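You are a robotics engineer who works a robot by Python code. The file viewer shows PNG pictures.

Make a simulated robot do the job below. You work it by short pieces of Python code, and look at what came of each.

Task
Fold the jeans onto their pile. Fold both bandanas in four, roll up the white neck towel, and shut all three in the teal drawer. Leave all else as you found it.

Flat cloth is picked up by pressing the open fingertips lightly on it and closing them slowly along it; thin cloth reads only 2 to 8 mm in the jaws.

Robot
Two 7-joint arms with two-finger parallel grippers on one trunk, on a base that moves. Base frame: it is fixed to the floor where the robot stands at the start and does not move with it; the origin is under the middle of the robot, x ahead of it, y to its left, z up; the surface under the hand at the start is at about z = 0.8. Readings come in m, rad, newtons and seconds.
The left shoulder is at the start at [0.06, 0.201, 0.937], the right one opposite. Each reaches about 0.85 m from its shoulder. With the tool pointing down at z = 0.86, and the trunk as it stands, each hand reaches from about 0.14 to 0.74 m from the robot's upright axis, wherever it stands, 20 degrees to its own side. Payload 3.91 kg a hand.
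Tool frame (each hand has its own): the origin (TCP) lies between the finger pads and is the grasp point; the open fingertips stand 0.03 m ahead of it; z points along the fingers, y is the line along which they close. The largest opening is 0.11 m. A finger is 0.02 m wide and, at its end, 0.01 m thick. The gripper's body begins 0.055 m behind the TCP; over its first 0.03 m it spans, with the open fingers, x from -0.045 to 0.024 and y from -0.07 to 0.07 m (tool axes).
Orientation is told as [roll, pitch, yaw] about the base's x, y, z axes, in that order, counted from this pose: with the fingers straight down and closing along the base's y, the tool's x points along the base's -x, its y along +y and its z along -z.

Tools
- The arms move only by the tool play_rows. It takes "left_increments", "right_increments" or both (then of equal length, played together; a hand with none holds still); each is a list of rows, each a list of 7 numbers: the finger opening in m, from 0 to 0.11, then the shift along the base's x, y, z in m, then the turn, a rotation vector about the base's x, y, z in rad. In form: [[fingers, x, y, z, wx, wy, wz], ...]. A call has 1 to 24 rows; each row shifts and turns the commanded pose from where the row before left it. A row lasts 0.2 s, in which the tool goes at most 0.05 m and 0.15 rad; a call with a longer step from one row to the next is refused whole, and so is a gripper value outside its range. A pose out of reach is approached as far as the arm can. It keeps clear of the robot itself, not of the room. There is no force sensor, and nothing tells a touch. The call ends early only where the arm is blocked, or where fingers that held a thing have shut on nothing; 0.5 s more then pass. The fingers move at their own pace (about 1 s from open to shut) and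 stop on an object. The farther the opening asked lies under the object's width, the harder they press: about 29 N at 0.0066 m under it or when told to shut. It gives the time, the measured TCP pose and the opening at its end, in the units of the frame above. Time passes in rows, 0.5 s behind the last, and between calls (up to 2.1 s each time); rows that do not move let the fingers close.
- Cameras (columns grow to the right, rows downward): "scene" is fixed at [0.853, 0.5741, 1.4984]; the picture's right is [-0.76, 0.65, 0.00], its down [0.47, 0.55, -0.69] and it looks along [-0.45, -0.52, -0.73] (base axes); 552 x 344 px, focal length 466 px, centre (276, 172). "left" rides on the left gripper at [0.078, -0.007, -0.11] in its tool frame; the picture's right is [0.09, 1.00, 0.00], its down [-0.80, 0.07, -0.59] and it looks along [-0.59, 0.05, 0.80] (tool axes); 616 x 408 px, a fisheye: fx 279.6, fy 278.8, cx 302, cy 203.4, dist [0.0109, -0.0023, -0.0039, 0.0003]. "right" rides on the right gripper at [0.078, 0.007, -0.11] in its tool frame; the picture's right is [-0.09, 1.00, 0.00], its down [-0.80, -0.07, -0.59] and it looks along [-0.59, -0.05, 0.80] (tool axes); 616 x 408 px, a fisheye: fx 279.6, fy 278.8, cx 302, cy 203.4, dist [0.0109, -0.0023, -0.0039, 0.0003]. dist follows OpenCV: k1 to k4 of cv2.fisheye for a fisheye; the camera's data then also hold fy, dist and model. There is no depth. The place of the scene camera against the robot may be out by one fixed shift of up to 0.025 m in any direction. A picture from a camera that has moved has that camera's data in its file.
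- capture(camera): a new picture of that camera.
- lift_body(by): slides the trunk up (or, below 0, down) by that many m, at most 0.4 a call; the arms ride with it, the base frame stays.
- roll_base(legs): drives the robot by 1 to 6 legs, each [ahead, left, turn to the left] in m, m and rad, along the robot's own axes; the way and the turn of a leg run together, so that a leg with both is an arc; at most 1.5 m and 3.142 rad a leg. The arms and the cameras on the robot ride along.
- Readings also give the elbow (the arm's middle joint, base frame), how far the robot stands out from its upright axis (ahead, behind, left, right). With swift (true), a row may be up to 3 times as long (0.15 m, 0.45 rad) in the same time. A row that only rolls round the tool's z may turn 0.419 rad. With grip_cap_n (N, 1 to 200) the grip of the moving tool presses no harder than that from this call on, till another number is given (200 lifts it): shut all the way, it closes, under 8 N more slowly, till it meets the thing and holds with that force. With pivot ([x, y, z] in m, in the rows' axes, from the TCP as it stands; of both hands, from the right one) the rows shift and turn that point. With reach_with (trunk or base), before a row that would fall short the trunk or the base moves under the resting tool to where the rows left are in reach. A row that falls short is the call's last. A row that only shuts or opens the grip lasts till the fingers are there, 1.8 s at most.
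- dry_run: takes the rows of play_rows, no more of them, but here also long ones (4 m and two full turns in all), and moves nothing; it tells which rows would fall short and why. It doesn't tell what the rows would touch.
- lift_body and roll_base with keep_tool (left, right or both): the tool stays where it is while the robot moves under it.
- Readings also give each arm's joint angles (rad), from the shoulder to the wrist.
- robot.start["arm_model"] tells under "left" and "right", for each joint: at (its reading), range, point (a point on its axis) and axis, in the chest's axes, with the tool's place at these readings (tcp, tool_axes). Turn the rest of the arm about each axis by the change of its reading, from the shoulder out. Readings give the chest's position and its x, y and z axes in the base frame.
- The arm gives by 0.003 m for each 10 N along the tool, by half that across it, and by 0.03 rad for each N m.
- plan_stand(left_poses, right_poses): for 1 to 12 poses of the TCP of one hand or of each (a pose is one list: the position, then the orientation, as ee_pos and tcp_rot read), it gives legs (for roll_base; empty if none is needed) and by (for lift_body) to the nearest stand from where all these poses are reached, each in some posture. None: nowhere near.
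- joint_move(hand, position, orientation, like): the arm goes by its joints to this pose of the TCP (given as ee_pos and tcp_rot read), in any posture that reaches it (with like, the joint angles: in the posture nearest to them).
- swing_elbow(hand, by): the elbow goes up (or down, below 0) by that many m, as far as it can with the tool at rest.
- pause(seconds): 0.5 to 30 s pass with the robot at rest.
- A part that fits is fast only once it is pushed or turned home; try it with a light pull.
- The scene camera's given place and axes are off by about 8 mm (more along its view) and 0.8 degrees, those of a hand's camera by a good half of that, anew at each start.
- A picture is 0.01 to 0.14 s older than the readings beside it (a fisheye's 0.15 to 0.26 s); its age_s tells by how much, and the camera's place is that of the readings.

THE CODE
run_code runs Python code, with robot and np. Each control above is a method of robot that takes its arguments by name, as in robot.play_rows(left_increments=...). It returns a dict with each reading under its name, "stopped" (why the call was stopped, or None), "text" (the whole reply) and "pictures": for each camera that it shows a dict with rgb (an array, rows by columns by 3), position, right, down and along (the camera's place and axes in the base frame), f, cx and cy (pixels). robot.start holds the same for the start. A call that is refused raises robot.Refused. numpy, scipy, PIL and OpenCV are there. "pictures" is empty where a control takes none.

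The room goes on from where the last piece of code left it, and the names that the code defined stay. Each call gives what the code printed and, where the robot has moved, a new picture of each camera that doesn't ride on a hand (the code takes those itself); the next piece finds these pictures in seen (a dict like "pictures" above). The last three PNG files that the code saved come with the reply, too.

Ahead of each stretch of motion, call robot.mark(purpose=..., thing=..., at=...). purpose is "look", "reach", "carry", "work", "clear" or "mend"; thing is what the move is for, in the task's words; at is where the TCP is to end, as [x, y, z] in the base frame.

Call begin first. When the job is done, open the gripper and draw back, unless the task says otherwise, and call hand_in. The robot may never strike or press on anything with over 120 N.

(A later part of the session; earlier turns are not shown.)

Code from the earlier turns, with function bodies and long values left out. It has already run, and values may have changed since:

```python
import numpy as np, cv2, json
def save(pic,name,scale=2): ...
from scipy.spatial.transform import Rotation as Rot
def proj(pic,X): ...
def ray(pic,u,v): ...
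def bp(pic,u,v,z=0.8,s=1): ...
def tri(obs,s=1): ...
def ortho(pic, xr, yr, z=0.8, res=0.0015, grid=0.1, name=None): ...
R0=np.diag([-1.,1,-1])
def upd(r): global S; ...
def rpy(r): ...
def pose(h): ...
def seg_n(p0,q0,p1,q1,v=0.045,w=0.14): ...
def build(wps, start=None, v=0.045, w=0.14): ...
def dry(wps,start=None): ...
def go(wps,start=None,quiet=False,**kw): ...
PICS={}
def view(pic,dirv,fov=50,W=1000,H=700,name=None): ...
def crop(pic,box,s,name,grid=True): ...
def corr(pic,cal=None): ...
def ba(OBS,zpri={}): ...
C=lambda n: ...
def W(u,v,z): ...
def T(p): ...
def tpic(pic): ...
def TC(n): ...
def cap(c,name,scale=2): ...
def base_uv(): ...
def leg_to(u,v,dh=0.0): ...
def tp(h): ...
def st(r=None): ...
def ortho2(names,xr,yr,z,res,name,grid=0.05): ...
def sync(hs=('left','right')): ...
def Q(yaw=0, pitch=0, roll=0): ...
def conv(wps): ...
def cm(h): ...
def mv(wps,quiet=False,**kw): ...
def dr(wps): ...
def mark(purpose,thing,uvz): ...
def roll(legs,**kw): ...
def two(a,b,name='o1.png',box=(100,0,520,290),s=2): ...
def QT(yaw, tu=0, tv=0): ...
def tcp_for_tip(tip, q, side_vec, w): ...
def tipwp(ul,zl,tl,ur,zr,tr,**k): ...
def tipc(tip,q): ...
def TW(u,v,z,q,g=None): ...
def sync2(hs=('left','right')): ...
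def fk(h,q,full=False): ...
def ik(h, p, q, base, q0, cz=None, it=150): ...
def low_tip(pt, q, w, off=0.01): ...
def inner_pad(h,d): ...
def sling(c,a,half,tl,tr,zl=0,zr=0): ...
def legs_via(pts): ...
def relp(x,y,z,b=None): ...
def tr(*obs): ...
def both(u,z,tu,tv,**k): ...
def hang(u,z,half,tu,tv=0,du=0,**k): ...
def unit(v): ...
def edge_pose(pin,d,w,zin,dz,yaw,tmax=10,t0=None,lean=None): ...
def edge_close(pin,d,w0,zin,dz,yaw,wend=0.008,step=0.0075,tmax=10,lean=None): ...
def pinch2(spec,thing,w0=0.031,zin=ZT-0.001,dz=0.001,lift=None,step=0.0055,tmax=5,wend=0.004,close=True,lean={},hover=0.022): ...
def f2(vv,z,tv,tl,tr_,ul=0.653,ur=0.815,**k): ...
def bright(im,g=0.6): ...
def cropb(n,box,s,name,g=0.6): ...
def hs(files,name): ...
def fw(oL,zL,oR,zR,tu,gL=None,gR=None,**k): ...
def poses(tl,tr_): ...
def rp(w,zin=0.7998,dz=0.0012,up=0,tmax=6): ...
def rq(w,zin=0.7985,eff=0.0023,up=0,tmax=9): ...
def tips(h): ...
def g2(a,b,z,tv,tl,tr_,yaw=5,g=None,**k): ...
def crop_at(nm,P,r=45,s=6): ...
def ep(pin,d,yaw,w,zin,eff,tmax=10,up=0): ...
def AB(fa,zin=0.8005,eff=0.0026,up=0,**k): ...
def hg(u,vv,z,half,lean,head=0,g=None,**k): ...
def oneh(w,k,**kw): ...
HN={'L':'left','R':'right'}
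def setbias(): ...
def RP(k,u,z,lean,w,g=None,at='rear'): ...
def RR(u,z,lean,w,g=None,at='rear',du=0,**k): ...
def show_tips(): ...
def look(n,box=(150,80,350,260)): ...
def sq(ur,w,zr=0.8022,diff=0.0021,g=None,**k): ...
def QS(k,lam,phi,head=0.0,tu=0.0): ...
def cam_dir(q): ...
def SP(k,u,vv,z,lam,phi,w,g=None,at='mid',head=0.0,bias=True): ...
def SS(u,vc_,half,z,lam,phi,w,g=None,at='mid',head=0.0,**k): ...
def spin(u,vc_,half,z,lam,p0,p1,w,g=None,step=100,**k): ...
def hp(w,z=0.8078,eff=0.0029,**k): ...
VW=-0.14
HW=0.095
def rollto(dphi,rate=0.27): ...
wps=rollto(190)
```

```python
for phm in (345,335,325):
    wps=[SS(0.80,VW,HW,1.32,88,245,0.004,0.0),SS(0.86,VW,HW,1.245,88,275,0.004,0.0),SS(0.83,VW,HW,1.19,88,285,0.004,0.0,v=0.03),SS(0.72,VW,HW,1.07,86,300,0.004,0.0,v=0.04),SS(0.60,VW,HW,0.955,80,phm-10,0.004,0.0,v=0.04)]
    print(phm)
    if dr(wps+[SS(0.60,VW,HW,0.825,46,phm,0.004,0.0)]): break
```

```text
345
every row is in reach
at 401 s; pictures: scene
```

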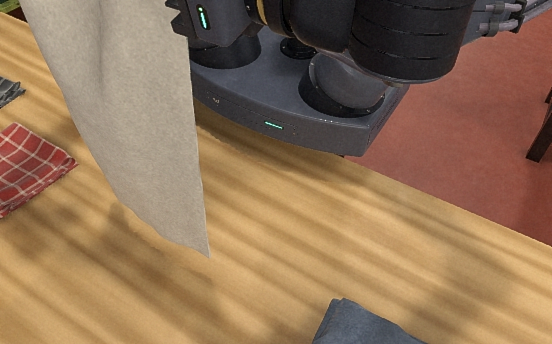

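```python
for phm in (375,365,355,345):
    wps=[SS(0.81,VW,HW,1.325,88,245,0.004,0.0),SS(0.865,VW,HW,1.265,88,275,0.004,0.0),SS(0.835,VW,HW,1.205,88,288,0.004,0.0,v=0.03),SS(0.72,VW,HW,1.075,86,310,0.004,0.0,v=0.04),SS(0.605,VW,HW,0.955,78,phm-15,0.004,0.0,v=0.04)]
    if dr(wps+[SS(0.605,VW,HW,0.825,46,phm,0.004,0.0)]): break
print(phm)
mark("work","neck towel",(0.47,VW,0.96)); mv(wps)
roll([leg_to(0.105,-0.14)])
look(108,box=(100,80,350,300))
```

```text
left hand would fall short: row 2, 3, 4, 5, 14, 15, 16 (row 2: joint 7 at its end (1 is at the shoulder); short by 0.007 m and 0.035 rad; another posture of the arm reaches the last pose; with reach_with the robot looks for a place from which the rows are in reach)
right hand would fall short: row 2, 3, 4, 5, 14, 15, 16 (row 2: joint 7 at its end (1 is at the shoulder); short by 0.006 m and 0.035 rad; another posture of the arm reaches the last pose; with reach_with the robot looks for a place from which the rows are in reach)
left hand would fall short: row 2, 3, 4, 5, 16 (row 2: joint 7 at its end (1 is at the shoulder); short by 0.007 m and 0.035 rad; another posture of the arm reaches the last pose; with reach_with the robot looks for a place from which the rows are in reach)
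right hand would fall short: row 2, 3, 4, 5, 16 (row 2: joint 7 at its end (1 is at the shoulder); short by 0.006 m and 0.035 rad; another posture of the arm reaches the last pose; with reach_with the robot looks for a place from which the rows are in reach)
left hand would fall short: row 2, 3, 4, 5, 16 (row 2: joint 7 at its end (1 is at the shoulder); short by 0.007 m and 0.035 rad; another posture of the arm reaches the last pose; with reach_with the robot looks for a place from which the rows are in reach)
right hand would fall short: row 2, 3, 4, 5, 16 (row 2: joint 7 at its end (1 is at the shoulder); short by 0.006 m and 0.035 rad; another posture of the arm reaches the last pose; with reach_with the robot looks for a place from which the rows are in reach)
left hand would fall short: row 2, 3, 4, 5 (row 2: joint 7 at its end (1 is at the shoulder); short by 0.007 m and 0.035 rad; another posture of the arm reaches the last pose; with reach_with the robot looks for a place from which the rows are in reach)
right hand would fall short: row 2, 3, 4, 5 (row 2: joint 7 at its end (1 is at the shoulder); short by 0.006 m and 0.035 rad; another posture of the arm reaches the last pose; with reach_with the robot looks for a place from which the rows are in reach)
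345
NOTE time: 404.1
left_ee_pos: [0.8198, 0.2638, 1.2718]
left_tcp_rot: [1.529, -0.04, -2.808]
left_width: 0.0034
left_joint angles: [0.003, 0.831, -0.302, 0.853, 1.377, 1.747, 3.007]
left_elbow: [0.482, 0.304, 1.332]
left hand out of reach, approached as far as the arm can: row 11 (row 11: joint 7 at its end (1 is at the shoulder); short by 0.007 m and 0.035 rad)
right_ee_pos: [0.9003, 0.0265, 1.2713]
right_tcp_rot: [-1.538, -0.047, -2.822]
right_width: 0.0036
right_joint angles: [0.012, 0.813, -0.211, 0.895, 1.321, 1.679, 3.002]
right_elbow: [0.661, -0.232, 1.335]
right hand out of reach, approached as far as the arm can: row 11 (row 11: joint 7 at its end (1 is at the shoulder); short by 0.006 m 
t 404.1 stopped None base uv [ 0.2495 -0.1489  0.0017] chest z 1.1182
  left [ 0.8611 -0.0155  1.2718] [ 1.529  -0.04   -3.1373] w 0.0034 q [0.003, 0.831, -0.302, 0.853, 1.377, 1.747, 3.007] el [0.55 0.13 1.33]
  right [ 0.8605 -0.2661  1.2713] [-1.538  -0.047   3.1318] w 0.0036 q [0.012, 0.813, -0.211, 0.895, 1.321, 1.679, 3.002] el [ 0.55 -0.43  1.33]
t 406.2 stopped None base uv [ 0.0967 -0.14   -0.0033] chest z 1.1182
  left [ 0.7158 -0.0083  1.2713] [ 1.529  -0.04   -3.1393] w 0.0034 q [0.005, 0.831, -0.3, 0.852, 1.375, 1.745, 3.007] el [0.41 0.14 1.33]
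  right [ 0.7144 -0.2591  1.2709] [-1.532  -0.052   3.1348] w 0.0036 q [0.014, 0.82, -0.209, 0.881, 1.316, 1.686, 3.014] el [ 0.4  -0.42  1.33]
at 407 s; pictures: scene, o1.png, a.png
```

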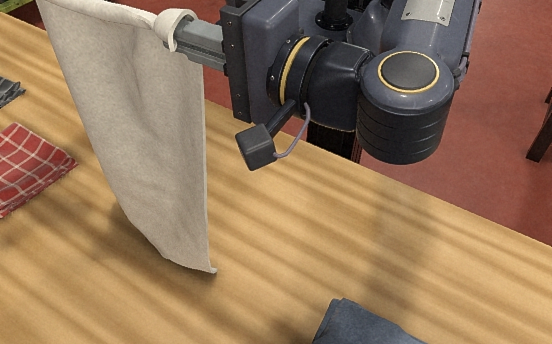

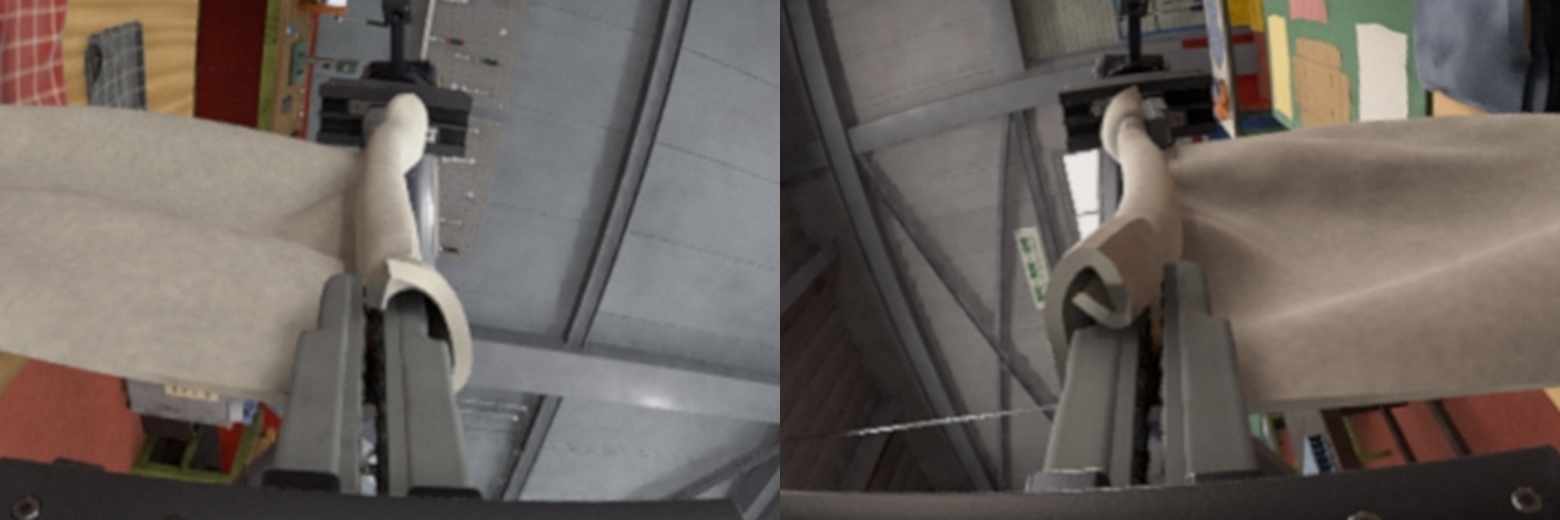

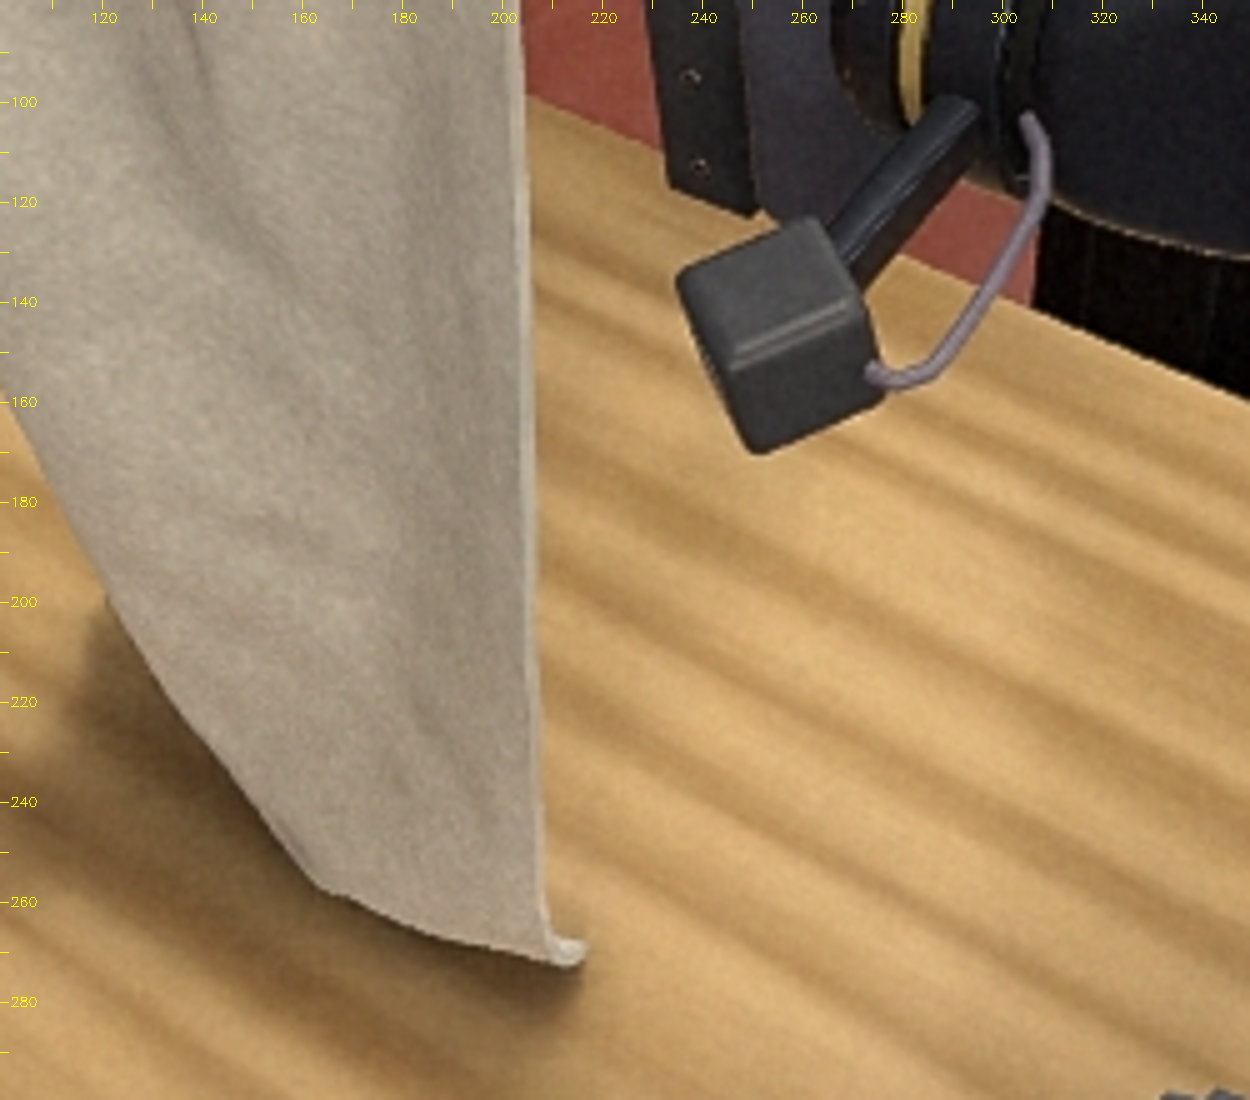

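```python
sync2()
ok=False
for phm in (348,342,335):
    wps=[SS(0.712,VW,HW,1.16,88,278,0.004,0.0,v=0.035),SS(0.60,VW,HW,1.04,86,296,0.004,0.0,v=0.04),SS(0.48,VW,HW,0.935,74,phm-20,0.004,0.0,v=0.04),SS(0.452,VW,HW,0.86,52,phm-4,0.004,0.0),SS(0.452,VW,HW,0.824,45,phm,0.004,0.0,v=0.02)]
    if dr(wps): ok=True; break
print(phm,ok)
if ok:
    mark("work","neck towel",(0.452,VW,0.845)); mv(wps); look(109,box=(130,80,370,300))
```

```text
every row is in reach
348 True
t 413.7 stopped None base uv [ 0.0967 -0.14   -0.0033] chest z 1.119
  left [ 0.4526 -0.0271  0.8469] [ 0.206  -0.761  -1.8613] w 0.0034 q [-0.206, 1.04, -0.613, 2.108, 1.447, 0.956, 2.95] el [0.44 0.06 1.3 ]
  right [ 0.4515 -0.2567  0.8432] [-0.176  -0.759   1.8367] w 0.0032 q [-0.148, 1.019, -0.548, 2.094, 1.393, 0.895, 2.99] el [ 0.44 -0.36  1.3 ]
  err right [-0.9083  1.0241 -0.9996] mm 0.004
  err left [-1.557  -1.2101 -1.2996] mm 0.002
at 414 s; pictures: scene, o1.png, a.png
```

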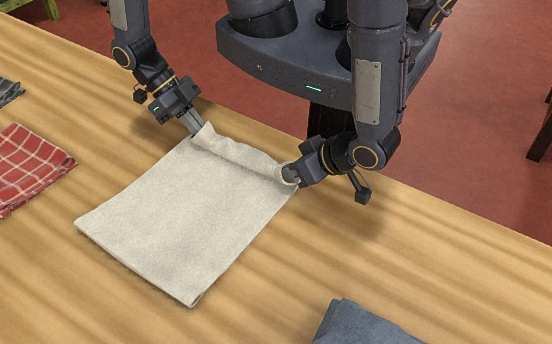

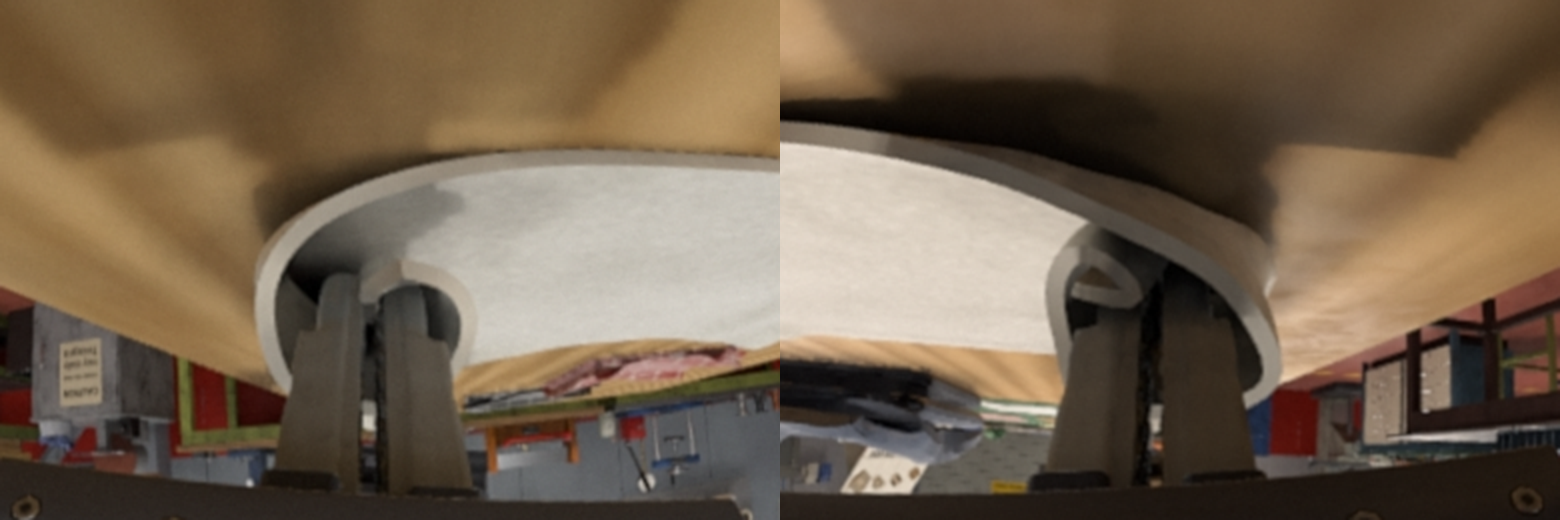

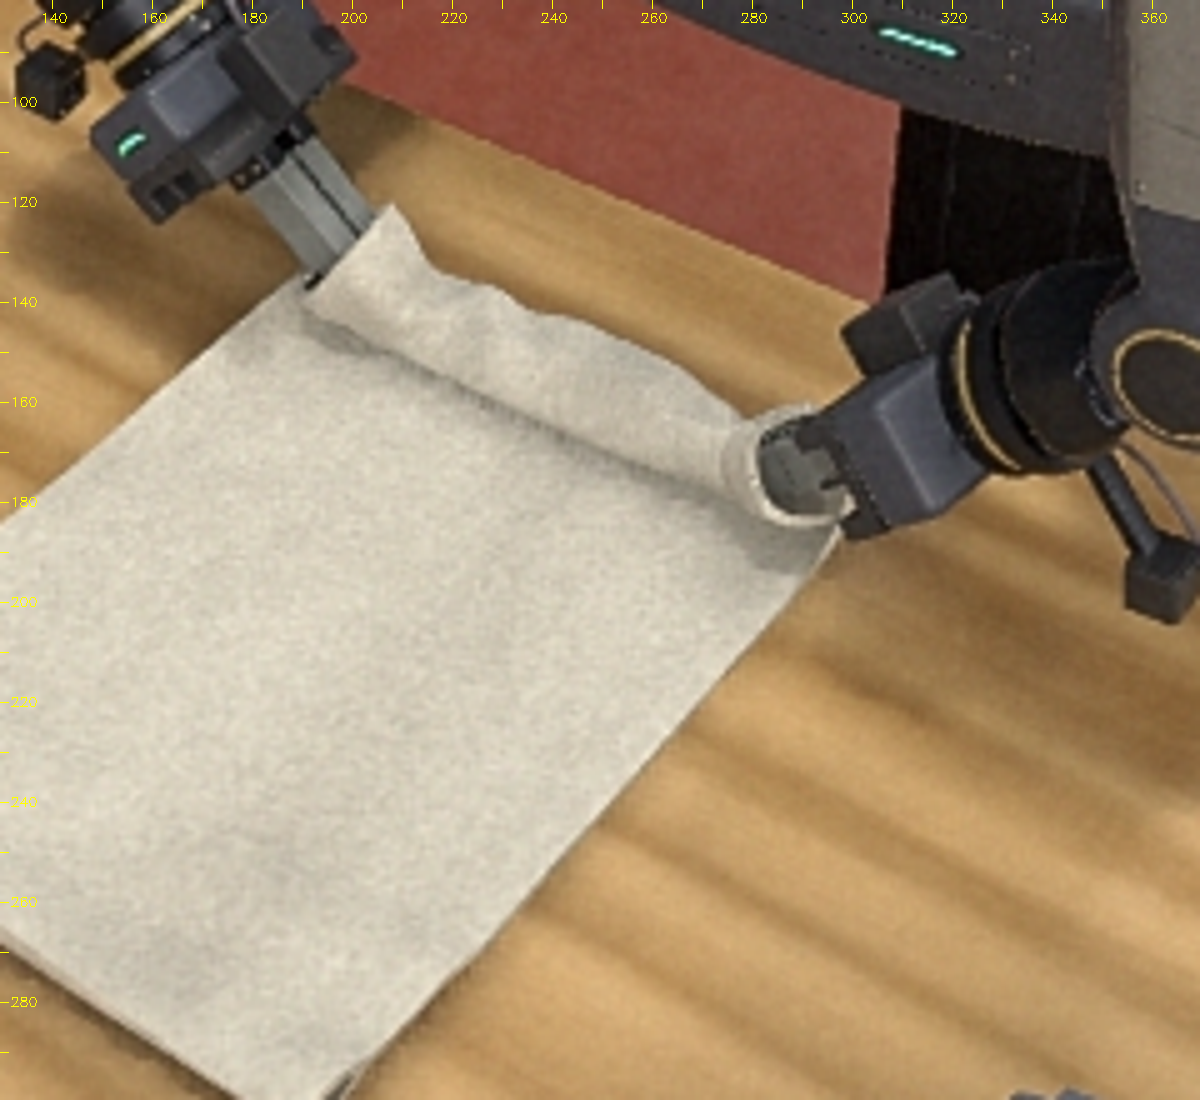

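```python
wps=[SS(0.454,VW,HW,0.819,46,346,0.012,0.012,n=3),SS(0.454,VW,HW+0.03,0.834,47,344,0.012,0.012,v=0.015),SS(0.454,VW,HW+0.065,0.858,47,340,0.012,0.012,v=0.02)]
if dr(wps):
    mark("clear","neck towel",(0.454,VW+0.18,0.88)); mv(wps); look(110,box=(130,80,370,300))
```

```text
every row is in reach
t 416.6 stopped None base uv [ 0.0967 -0.14   -0.0033] chest z 1.118
  left [0.4558 0.0391 0.8809] [ 0.349  -0.757  -2.0593] w 0.0124 q [-0.117, 0.925, -0.745, 2.061, 1.206, 1.108, 2.885] el [0.43 0.1  1.32]
  right [ 0.4536 -0.3233  0.8765] [-0.321  -0.759   2.0357] w 0.012 q [-0.054, 0.899, -0.668, 2.049, 1.147, 1.045, 2.932] el [ 0.42 -0.4   1.32]
  err right [-0.8204  0.1994 -0.9464] mm 0.005
  err left [-0.2716 -0.7425 -0.5464] mm 0.004
at 417 s; pictures: scene, o1.png, a.png
```

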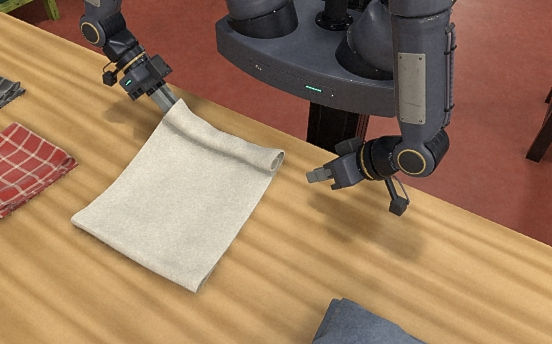

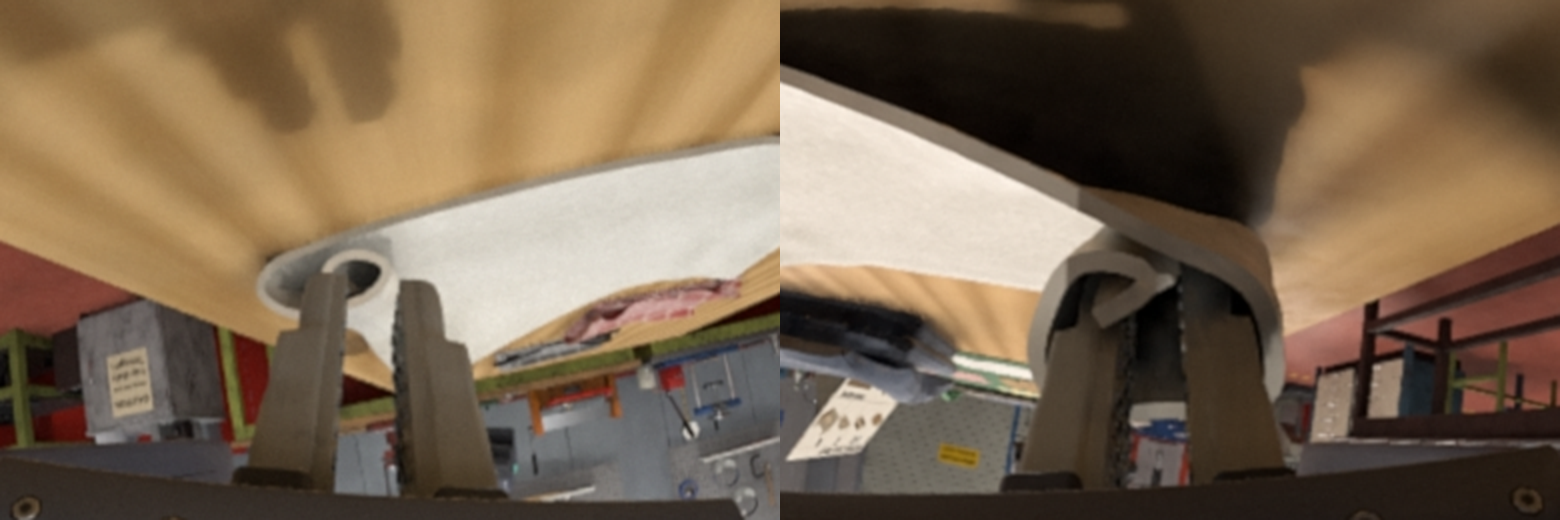

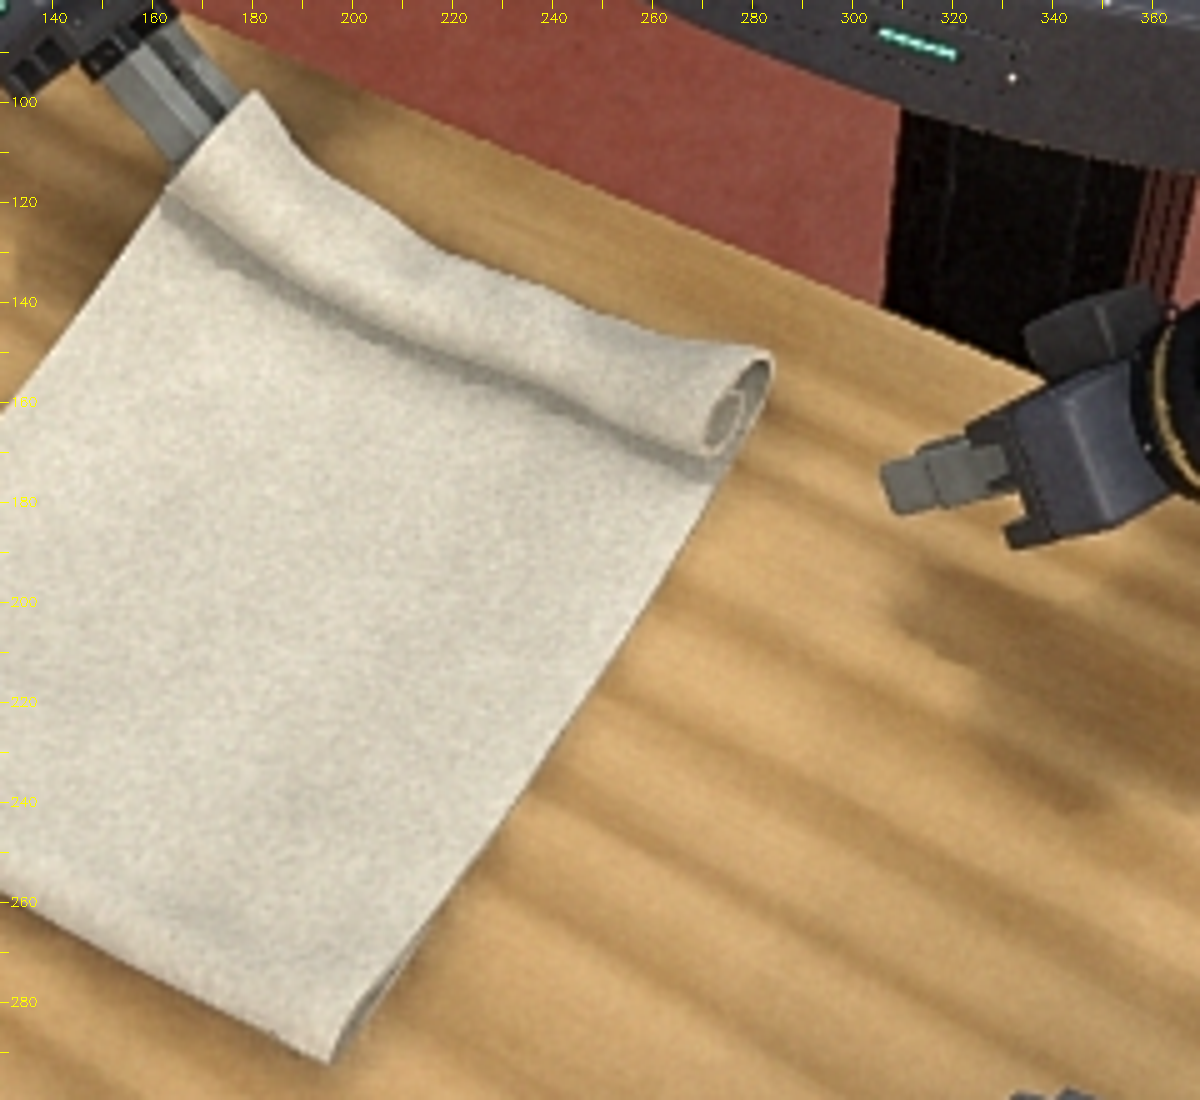

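```python
def P2(x,y,side=0): return (110+(x-780*side)/2, 20+y/2)
print('front',tr(('S110',270,169),('L110',*P2(397,275))),'rear',tr(('S110',284,153),('L110',*P2(256,292))))
print([T(bp(C('L110'),*P2(x,y),0.803)).round(3) for x,y in ((320,240),(420,208),(600,165),(770,137))])
print([T(bp(C('S110'),x,y,0.804)).round(3) for x,y in ((275,173),(240,232),(196,292),(70,219),(130,162))])
print([T(bp(C('S110'),x,y,0.825)).round(3) for x,y in ((276,160),(260,154),(235,145),(205,135))])
```

```text
front (array([ 0.4559, -0.0711,  0.8279]), array([0.0013, 0.0013])) rear (array([ 0.3888, -0.0766,  0.8165]), array([0.0006, 0.0006]))
[array([ 0.426, -0.068,  0.803]), array([ 0.474, -0.059,  0.803]), array([ 0.554, -0.052,  0.803]), array([ 0.641, -0.046,  0.803])]
[array([ 0.439, -0.069,  0.804]), array([ 0.6  , -0.047,  0.804]), array([ 0.739, -0.041,  0.804]), array([ 0.742, -0.331,  0.804]), array([ 0.573, -0.34 ,  0.804])]
[array([ 0.424, -0.076,  0.825]), array([ 0.426, -0.113,  0.825]), array([ 0.432, -0.172,  0.825]), array([ 0.441, -0.244,  0.825])]
at 417 s; pictures: none, as the robot has not moved
```

```python
def only(ws,k): return [{a:b for a,b in w.items() if a==k or a not in('L','R')} for w in ws]
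BIAS={'L':[np.array([-0.001,0.001,-0.002]),Rot.identity()],'R':[np.array([-0.0005,0.001,0.0005]),Rot.identity()]}
def rollto1(k,dphi,g=None,rate=0.4):
    out=[]; n=int(np.ceil(abs(dphi)/100)); p,q=cm(HN[k]); z=(q.as_matrix()@R0)[:,2]; s=1 if k=='L' else -1
    return [{'w':rate,k:(p,Rot.from_rotvec(-s*z*np.radians(dphi*i/n))*q,g)} for i in range(1,n+1)]
w1=rollto1('L',-330,0.078)
w2=[dict(L=SP('L',0.424,-0.10,0.85,45,-4,0.078,head=4),R=SP('R',0.452,-0.295,0.828,47,340,0.012,0.008)),dict(L=SP('L',0.425,-0.114,0.8125,45,-4,0.078,head=4),n=3)]
if dr(w1+w2):
    mark("reach","neck towel",(0.425,-0.093,0.834)); mv(w1); mv(w2); show_tips(); look(111,box=(130,80,370,300))
```

```text
every row is in reach
t 420.3 stopped None base uv [ 0.0967 -0.14   -0.0033] chest z 1.1173
  left [0.4556 0.0385 0.8804] [-0.173  -0.805  -1.3313] w 0.0779 q [0.773, 0.782, 0.354, 2.065, 0.312, 0.572, -2.175] el [0.33 0.3  1.29]
  right [ 0.4536 -0.3231  0.8766] [-0.321  -0.759   2.0357] w 0.012 q [-0.054, 0.897, -0.668, 2.049, 1.145, 1.047, 2.934] el [ 0.42 -0.4   1.32]
  err left [-0.4657 -1.3102 -1.0464] mm 0.008
t 422.4 stopped None base uv [ 0.0967 -0.14   -0.0033] chest z 1.1173
  left [ 0.4238 -0.0955  0.8357] [ 0.07   -0.782  -1.6013] w 0.0779 q [0.613, 1.119, 0.489, 2.229, 0.281, -0.049, -2.22] el [0.41 0.28 1.2 ]
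  right [ 0.4524 -0.3179  0.8473] [-0.351  -0.761   2.0567] w 0.0084 q [0.005, 0.981, -0.613, 2.028, 1.215, 1.016, 2.838] el [ 0.44 -0.41  1.29]
  err right [-0.1015  0.0402 -0.66  ] mm 0.005
  err left [-0.7288 -1.6568 -0.0132] mm 0.002
left w 0.0779 rear [ 0.3863 -0.1174  0.8125] front [ 0.4641 -0.1159  0.8164]
right w 0.0084 rear [ 0.4485 -0.2969  0.8259] front [ 0.4564 -0.2949  0.8279]
at 422 s; pictures: scene, o1.png, a.png
```

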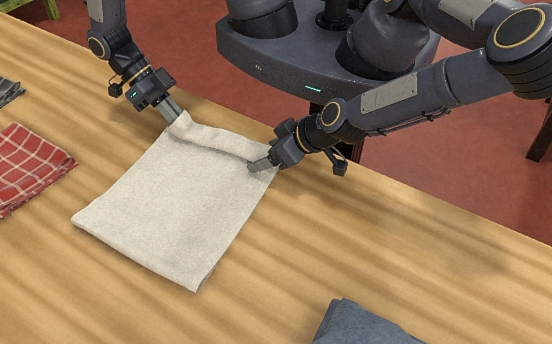

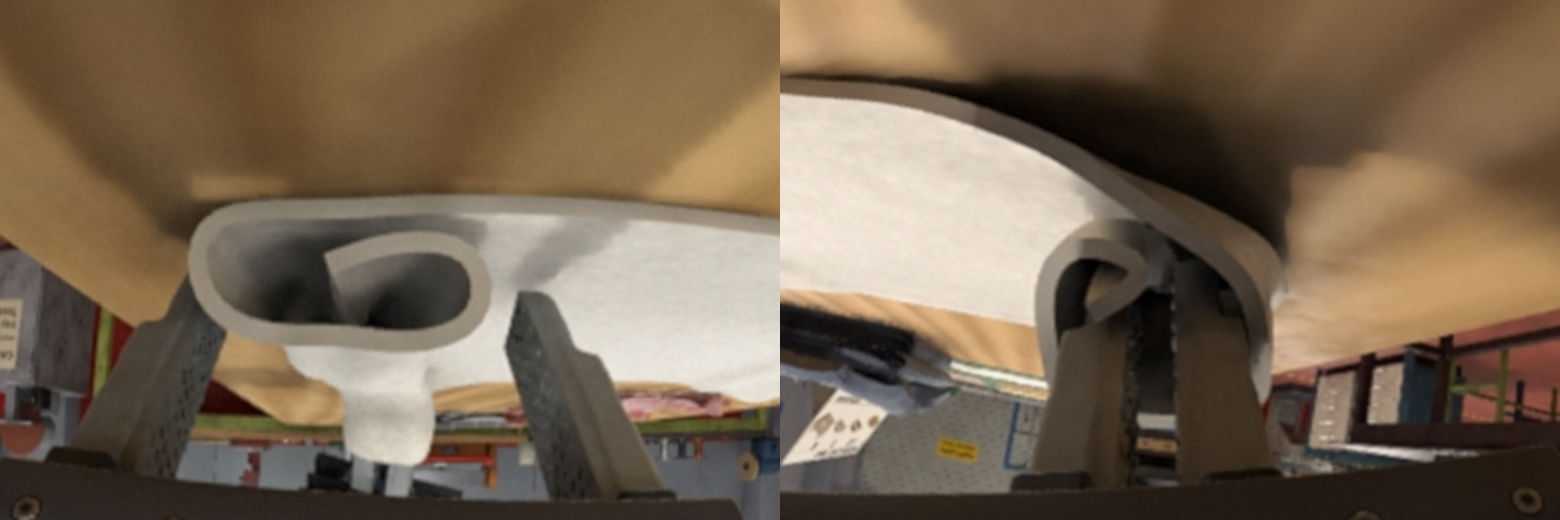

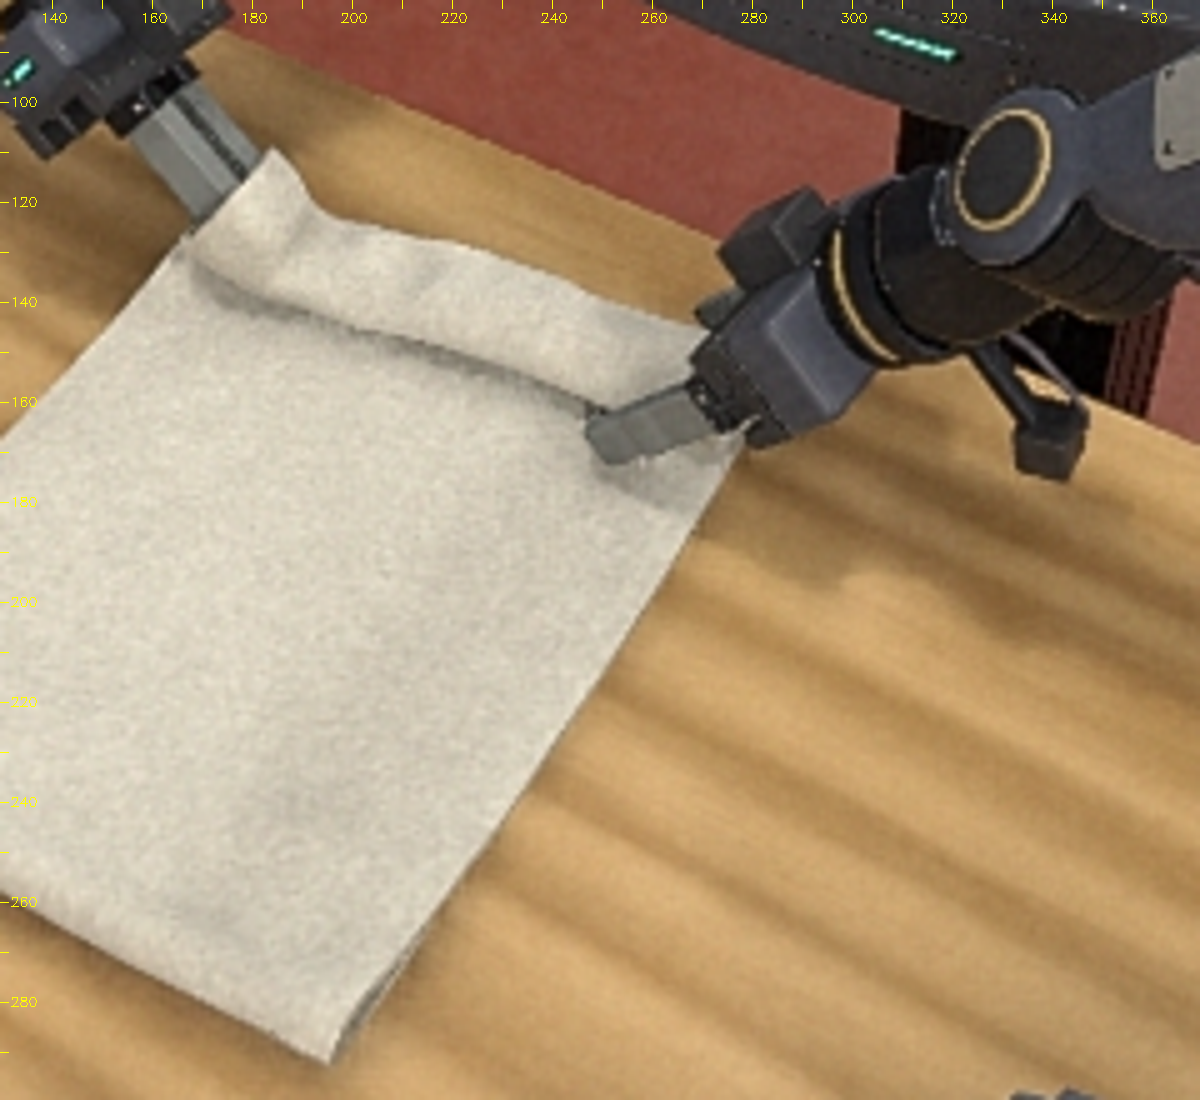

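```python
mark("work","neck towel",(0.436,-0.093,0.834))
mv([dict(L=SP('L',0.436,-0.114,0.8128,45,-4,0.012,0.0,head=4),n=5,ramp=True),dict(L=SP('L',0.436,-0.114,0.8128,45,-4,0.012,0.0,head=4),n=2)],quiet=True); show_tips()
cap('left','L112',0)
mark("clear","neck towel",(0.452,-0.385,0.88))
mv([dict(R=SP('R',0.452,-0.33,0.842,47,340,0.008,0.008),v=0.015),dict(R=SP('R',0.452,-0.365,0.86,47,340,0.008,0.008),v=0.02)]); look(112,box=(130,80,370,300))
```

```text
left w 0.0088 rear [ 0.432  -0.1167  0.8152] front [ 0.4407 -0.1166  0.8156]
right w 0.0084 rear [ 0.4485 -0.2969  0.8259] front [ 0.4564 -0.2949  0.8279]
t 425.8 stopped None base uv [ 0.0967 -0.14   -0.0033] chest z 1.1173
  left [ 0.4348 -0.0954  0.8366] [ 0.068  -0.787  -1.6003] w 0.0088 q [0.595, 1.108, 0.485, 2.196, 0.284, -0.007, -2.206] el [0.41 0.27 1.2 ]
  right [ 0.452  -0.388   0.8792] [-0.351  -0.761   2.0587] w 0.0084 q [0.075, 0.883, -0.737, 1.95, 1.021, 1.166, 2.904] el [ 0.42 -0.43  1.31]
  err right [-0.5075 -0.0981 -0.76  ] mm 0.004
at 426 s; pictures: scene, o1.png, a.png
```

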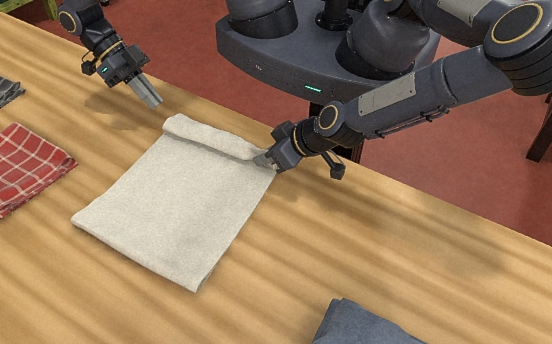

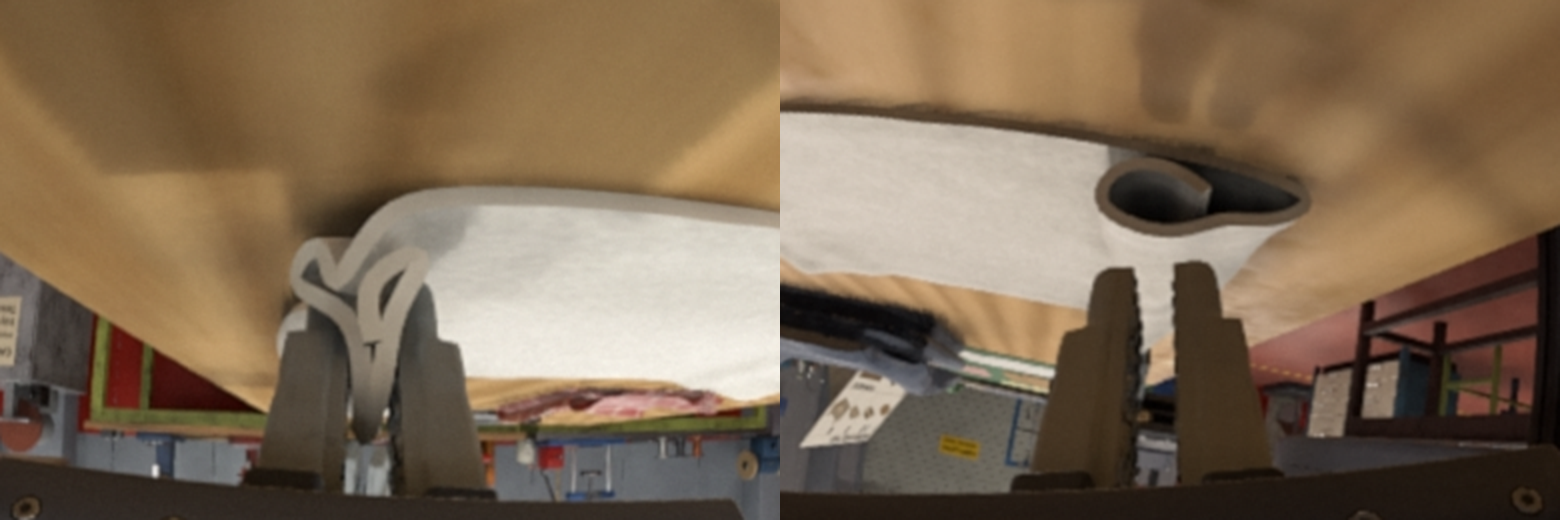

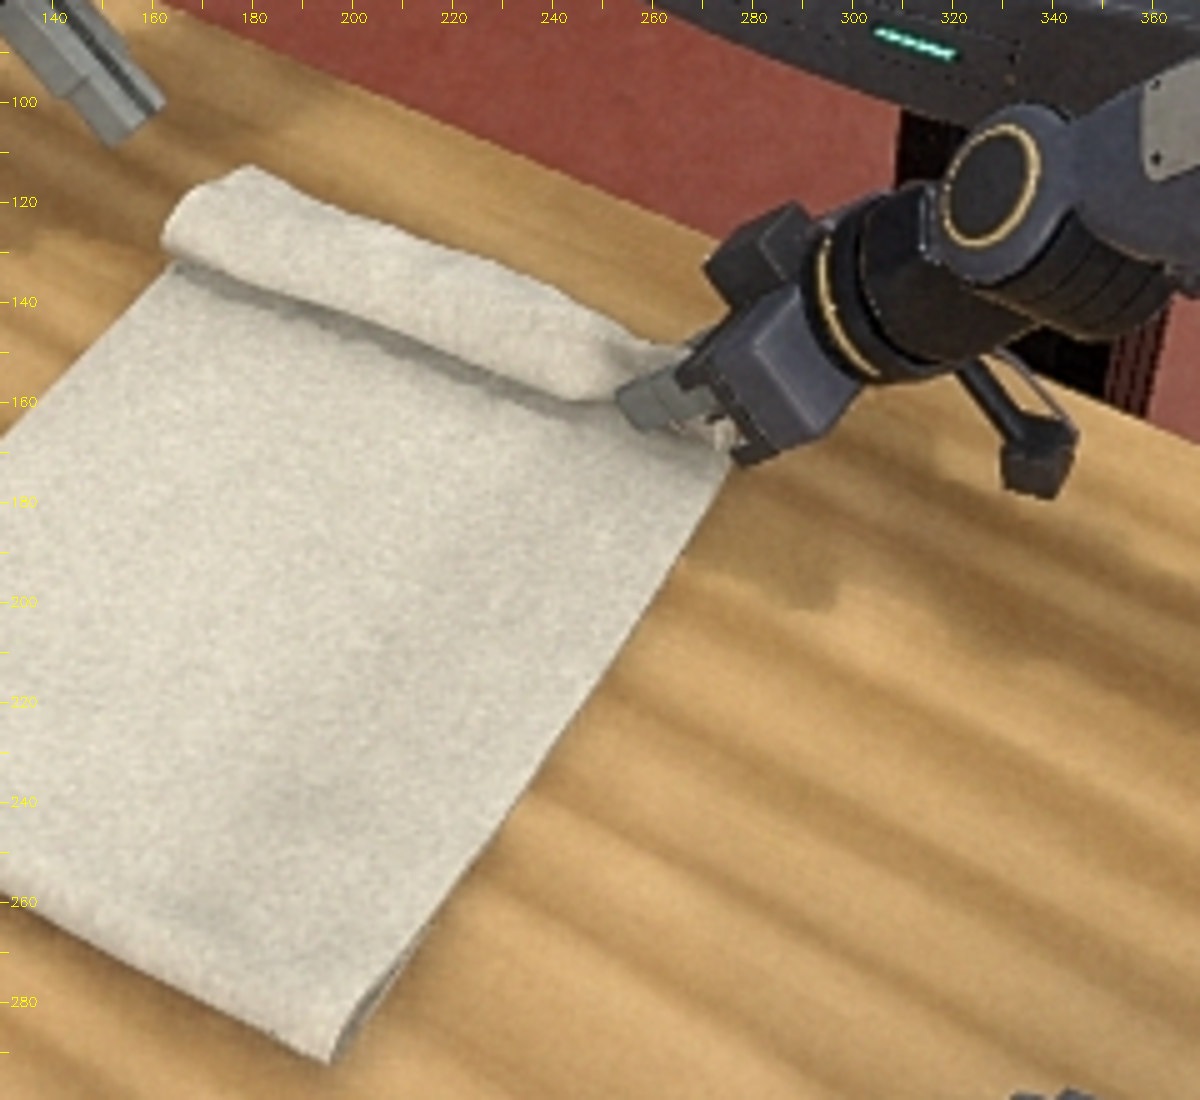

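```python
f=T(bp(C('R112'),*P2(1096,195,1),0.819)); r_=T(bp(C('R112'),*P2(1310,200,1),0.813)); e_=[T(bp(C('R112'),*P2(x,y,1),0.803)) for x,y in ((1110,142),(950,115),(800,105))]
print(f,r_,e_, tr(('S112',162,127),('R112',*P2(1096,195,1))))
print([T(bp(C('S112'),x,y,0.818)).round(3) for x,y in ((162,129),(180,138),(200,146))],[T(bp(C('S112'),x,y,0.82)).round(3) for x,y in ((180,113),(195,120),(215,127))])
```

```text
[ 0.4756 -0.3311  0.819 ] [ 0.4087 -0.3574  0.813 ] [array([ 0.4752, -0.3416,  0.803 ]), array([ 0.5324, -0.3391,  0.803 ]), array([ 0.5985, -0.3328,  0.803 ])] (array([ 0.4728, -0.3384,  0.8238]), array([0.003, 0.003]))
[array([ 0.47 , -0.34 ,  0.818]), array([ 0.471, -0.288,  0.818]), array([ 0.468, -0.237,  0.818])] [array([ 0.408, -0.339,  0.82 ]), array([ 0.409, -0.296,  0.82 ]), array([ 0.404, -0.245,  0.82 ])]
at 426 s; pictures: none, as the robot has not moved
```

```python
w1=rollto1('R',-330,0.082)
w2=[dict(R=SP('R',0.441,-0.318,0.85,45,-4,0.082,head=4)),dict(R=SP('R',0.441,-0.302,0.8122,45,-4,0.082,head=4),n=3)]
w3=[dict(R=SP('R',0.450,-0.302,0.8132,45,-4,0.012,0.0,head=4),n=5,ramp=True),dict(R=SP('R',0.450,-0.302,0.8132,45,-4,0.012,0.0,head=4),n=2)]
if dr(w1+w2+w3):
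    mark("reach","neck towel",(0.441,-0.323,0.834)); mv(w1,quiet=True); mv(w2); show_tips(); cap('right','R113',0)
    mark("work","neck towel",(0.45,-0.323,0.834)); mv(w3,quiet=True); show_tips(); cap('right','R114',0); two('R113','R114',box=(110,20,500,280))
```

```text
every row is in reach
t 431.1 stopped None base uv [ 0.0967 -0.14   -0.0033] chest z 1.1176
  left [ 0.4349 -0.0956  0.8366] [ 0.066  -0.785  -1.6003] w 0.0088 q [0.595, 1.108, 0.485, 2.194, 0.284, -0.007, -2.206] el [0.41 0.27 1.2 ]
  right [ 0.4432 -0.3243  0.8319] [-0.073  -0.787   1.7427] w 0.0815 q [0.932, 0.972, 0.503, 2.009, -0.145, 0.524, -2.14] el [ 0.32 -0.62  1.22]
  err right [ 0.2626 -0.1206 -1.0132] mm 0.005
left w 0.0088 rear [ 0.4318 -0.1169  0.8152] front [ 0.4406 -0.1167  0.8156]
right w 0.0815 rear [ 0.4014 -0.3079  0.8087] front [ 0.4822 -0.2982  0.8129]
left w 0.0088 rear [ 0.4317 -0.1169  0.8153] front [ 0.4405 -0.1167  0.8157]
right w 0.0099 rear [ 0.4455 -0.3039  0.8123] front [ 0.4553 -0.3027  0.8128]
at 433 s; pictures: scene, o1.png
```

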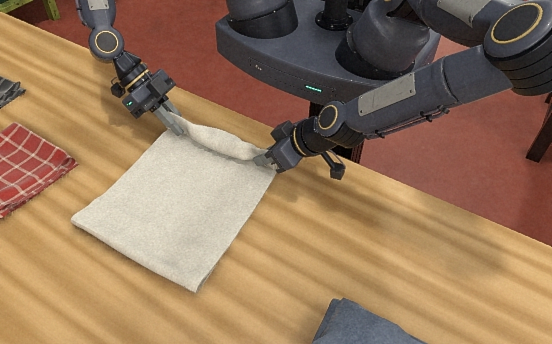

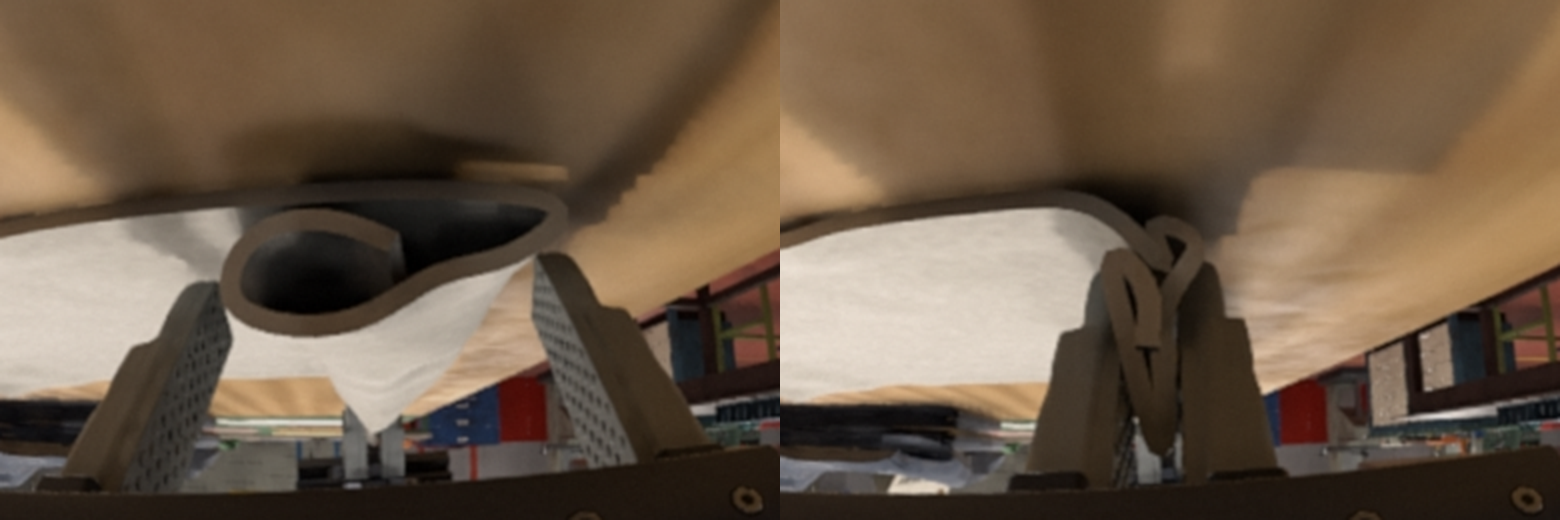

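```python
def cycle(uA,vA,hd,half,zup=0.965,uB=0.445,zB=0.828,phA=285,phm=346,go=True,thing="neck towel"):
    a=[SS(uA-0.05,vA-0.008,half,0.885,58,-2,0.01,0.0,head=hd),SS(uA,vA,half,zup,88,0,0.01,0.0,head=hd)]
    b=[SS(uA,vA,half,zup,88,ph,0.01,0.0,head=hd) for ph in (95,190,phA)]
    c=[SS(uB+0.04,vA,half,0.915,72,phm-26,0.01,0.0,head=hd),SS(uB+0.008,vA,half,0.86,52,phm-5,0.01,0.0,head=hd),SS(uB,vA,half,zB,46,phm,0.01,0.0,head=hd,v=0.02)]
    if not dr(a+b+c): return None
    return a,c,phA
r=cycle(0.535,-0.195,3,0.094)
if r:
    a,c,phA=r
    mark("work","neck towel",(0.445,-0.195,0.85)); mv(a); cap('scene','S115',0); crop(PICS['S115'],(100,40,370,300),4,'b.png')
    mv(rollto(phA,0.36)); cap('left','L116',0); cap('right','R116',0); two('L116','R116',box=(110,20,500,280)); cap('scene','S116',0); crop(PICS['S116'],(100,40,370,300),4,'a.png')
```

```text
every row is in reach
t 435.2 stopped None base uv [ 0.0967 -0.14   -0.0033] chest z 1.1182
  left [ 0.5295 -0.075   0.9689] [ 0.169  -1.538  -1.6943] w 0.0086 q [0.941, 1.244, 0.836, 1.848, 0.449, 0.771, -2.327] el [0.35 0.34 1.13]
  right [ 0.5419 -0.3179  0.9653] [-0.089  -1.539   1.7147] w 0.009 q [1.044, 1.201, 0.833, 1.585, 0.264, 1.211, -2.168] el [ 0.32 -0.64  1.14]
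  err right [-0.0632  1.9591 -0.247 ] mm 0.005
  err left [-0.0043 -2.7952  0.853 ] mm 0.009
t 439.5 stopped None base uv [ 0.0967 -0.14   -0.0033] chest z 1.1183
  left [ 0.5296 -0.0744  0.9683] [ 1.538  -0.258  -3.0803] w 0.0078 q [0.325, 0.983, 0.016, 1.854, 1.21, 1.271, 2.117] el [0.43 0.21 1.26]
  right [ 0.542  -0.3192  0.9643] [-1.539  -0.264  -3.1003] w 0.0084 q [0.384, 0.995, -0.185, 1.585, 1.005, 1.623, 2.258] el [ 0.42 -0.51  1.25]
  err right [-0.0105  0.5672 -1.247 ] mm 0.006
  err left [ 0.0951 -2.1951  0.253 ] mm 0.005
at 440 s; pictures: scene, b.png, o1.png, a.png
```

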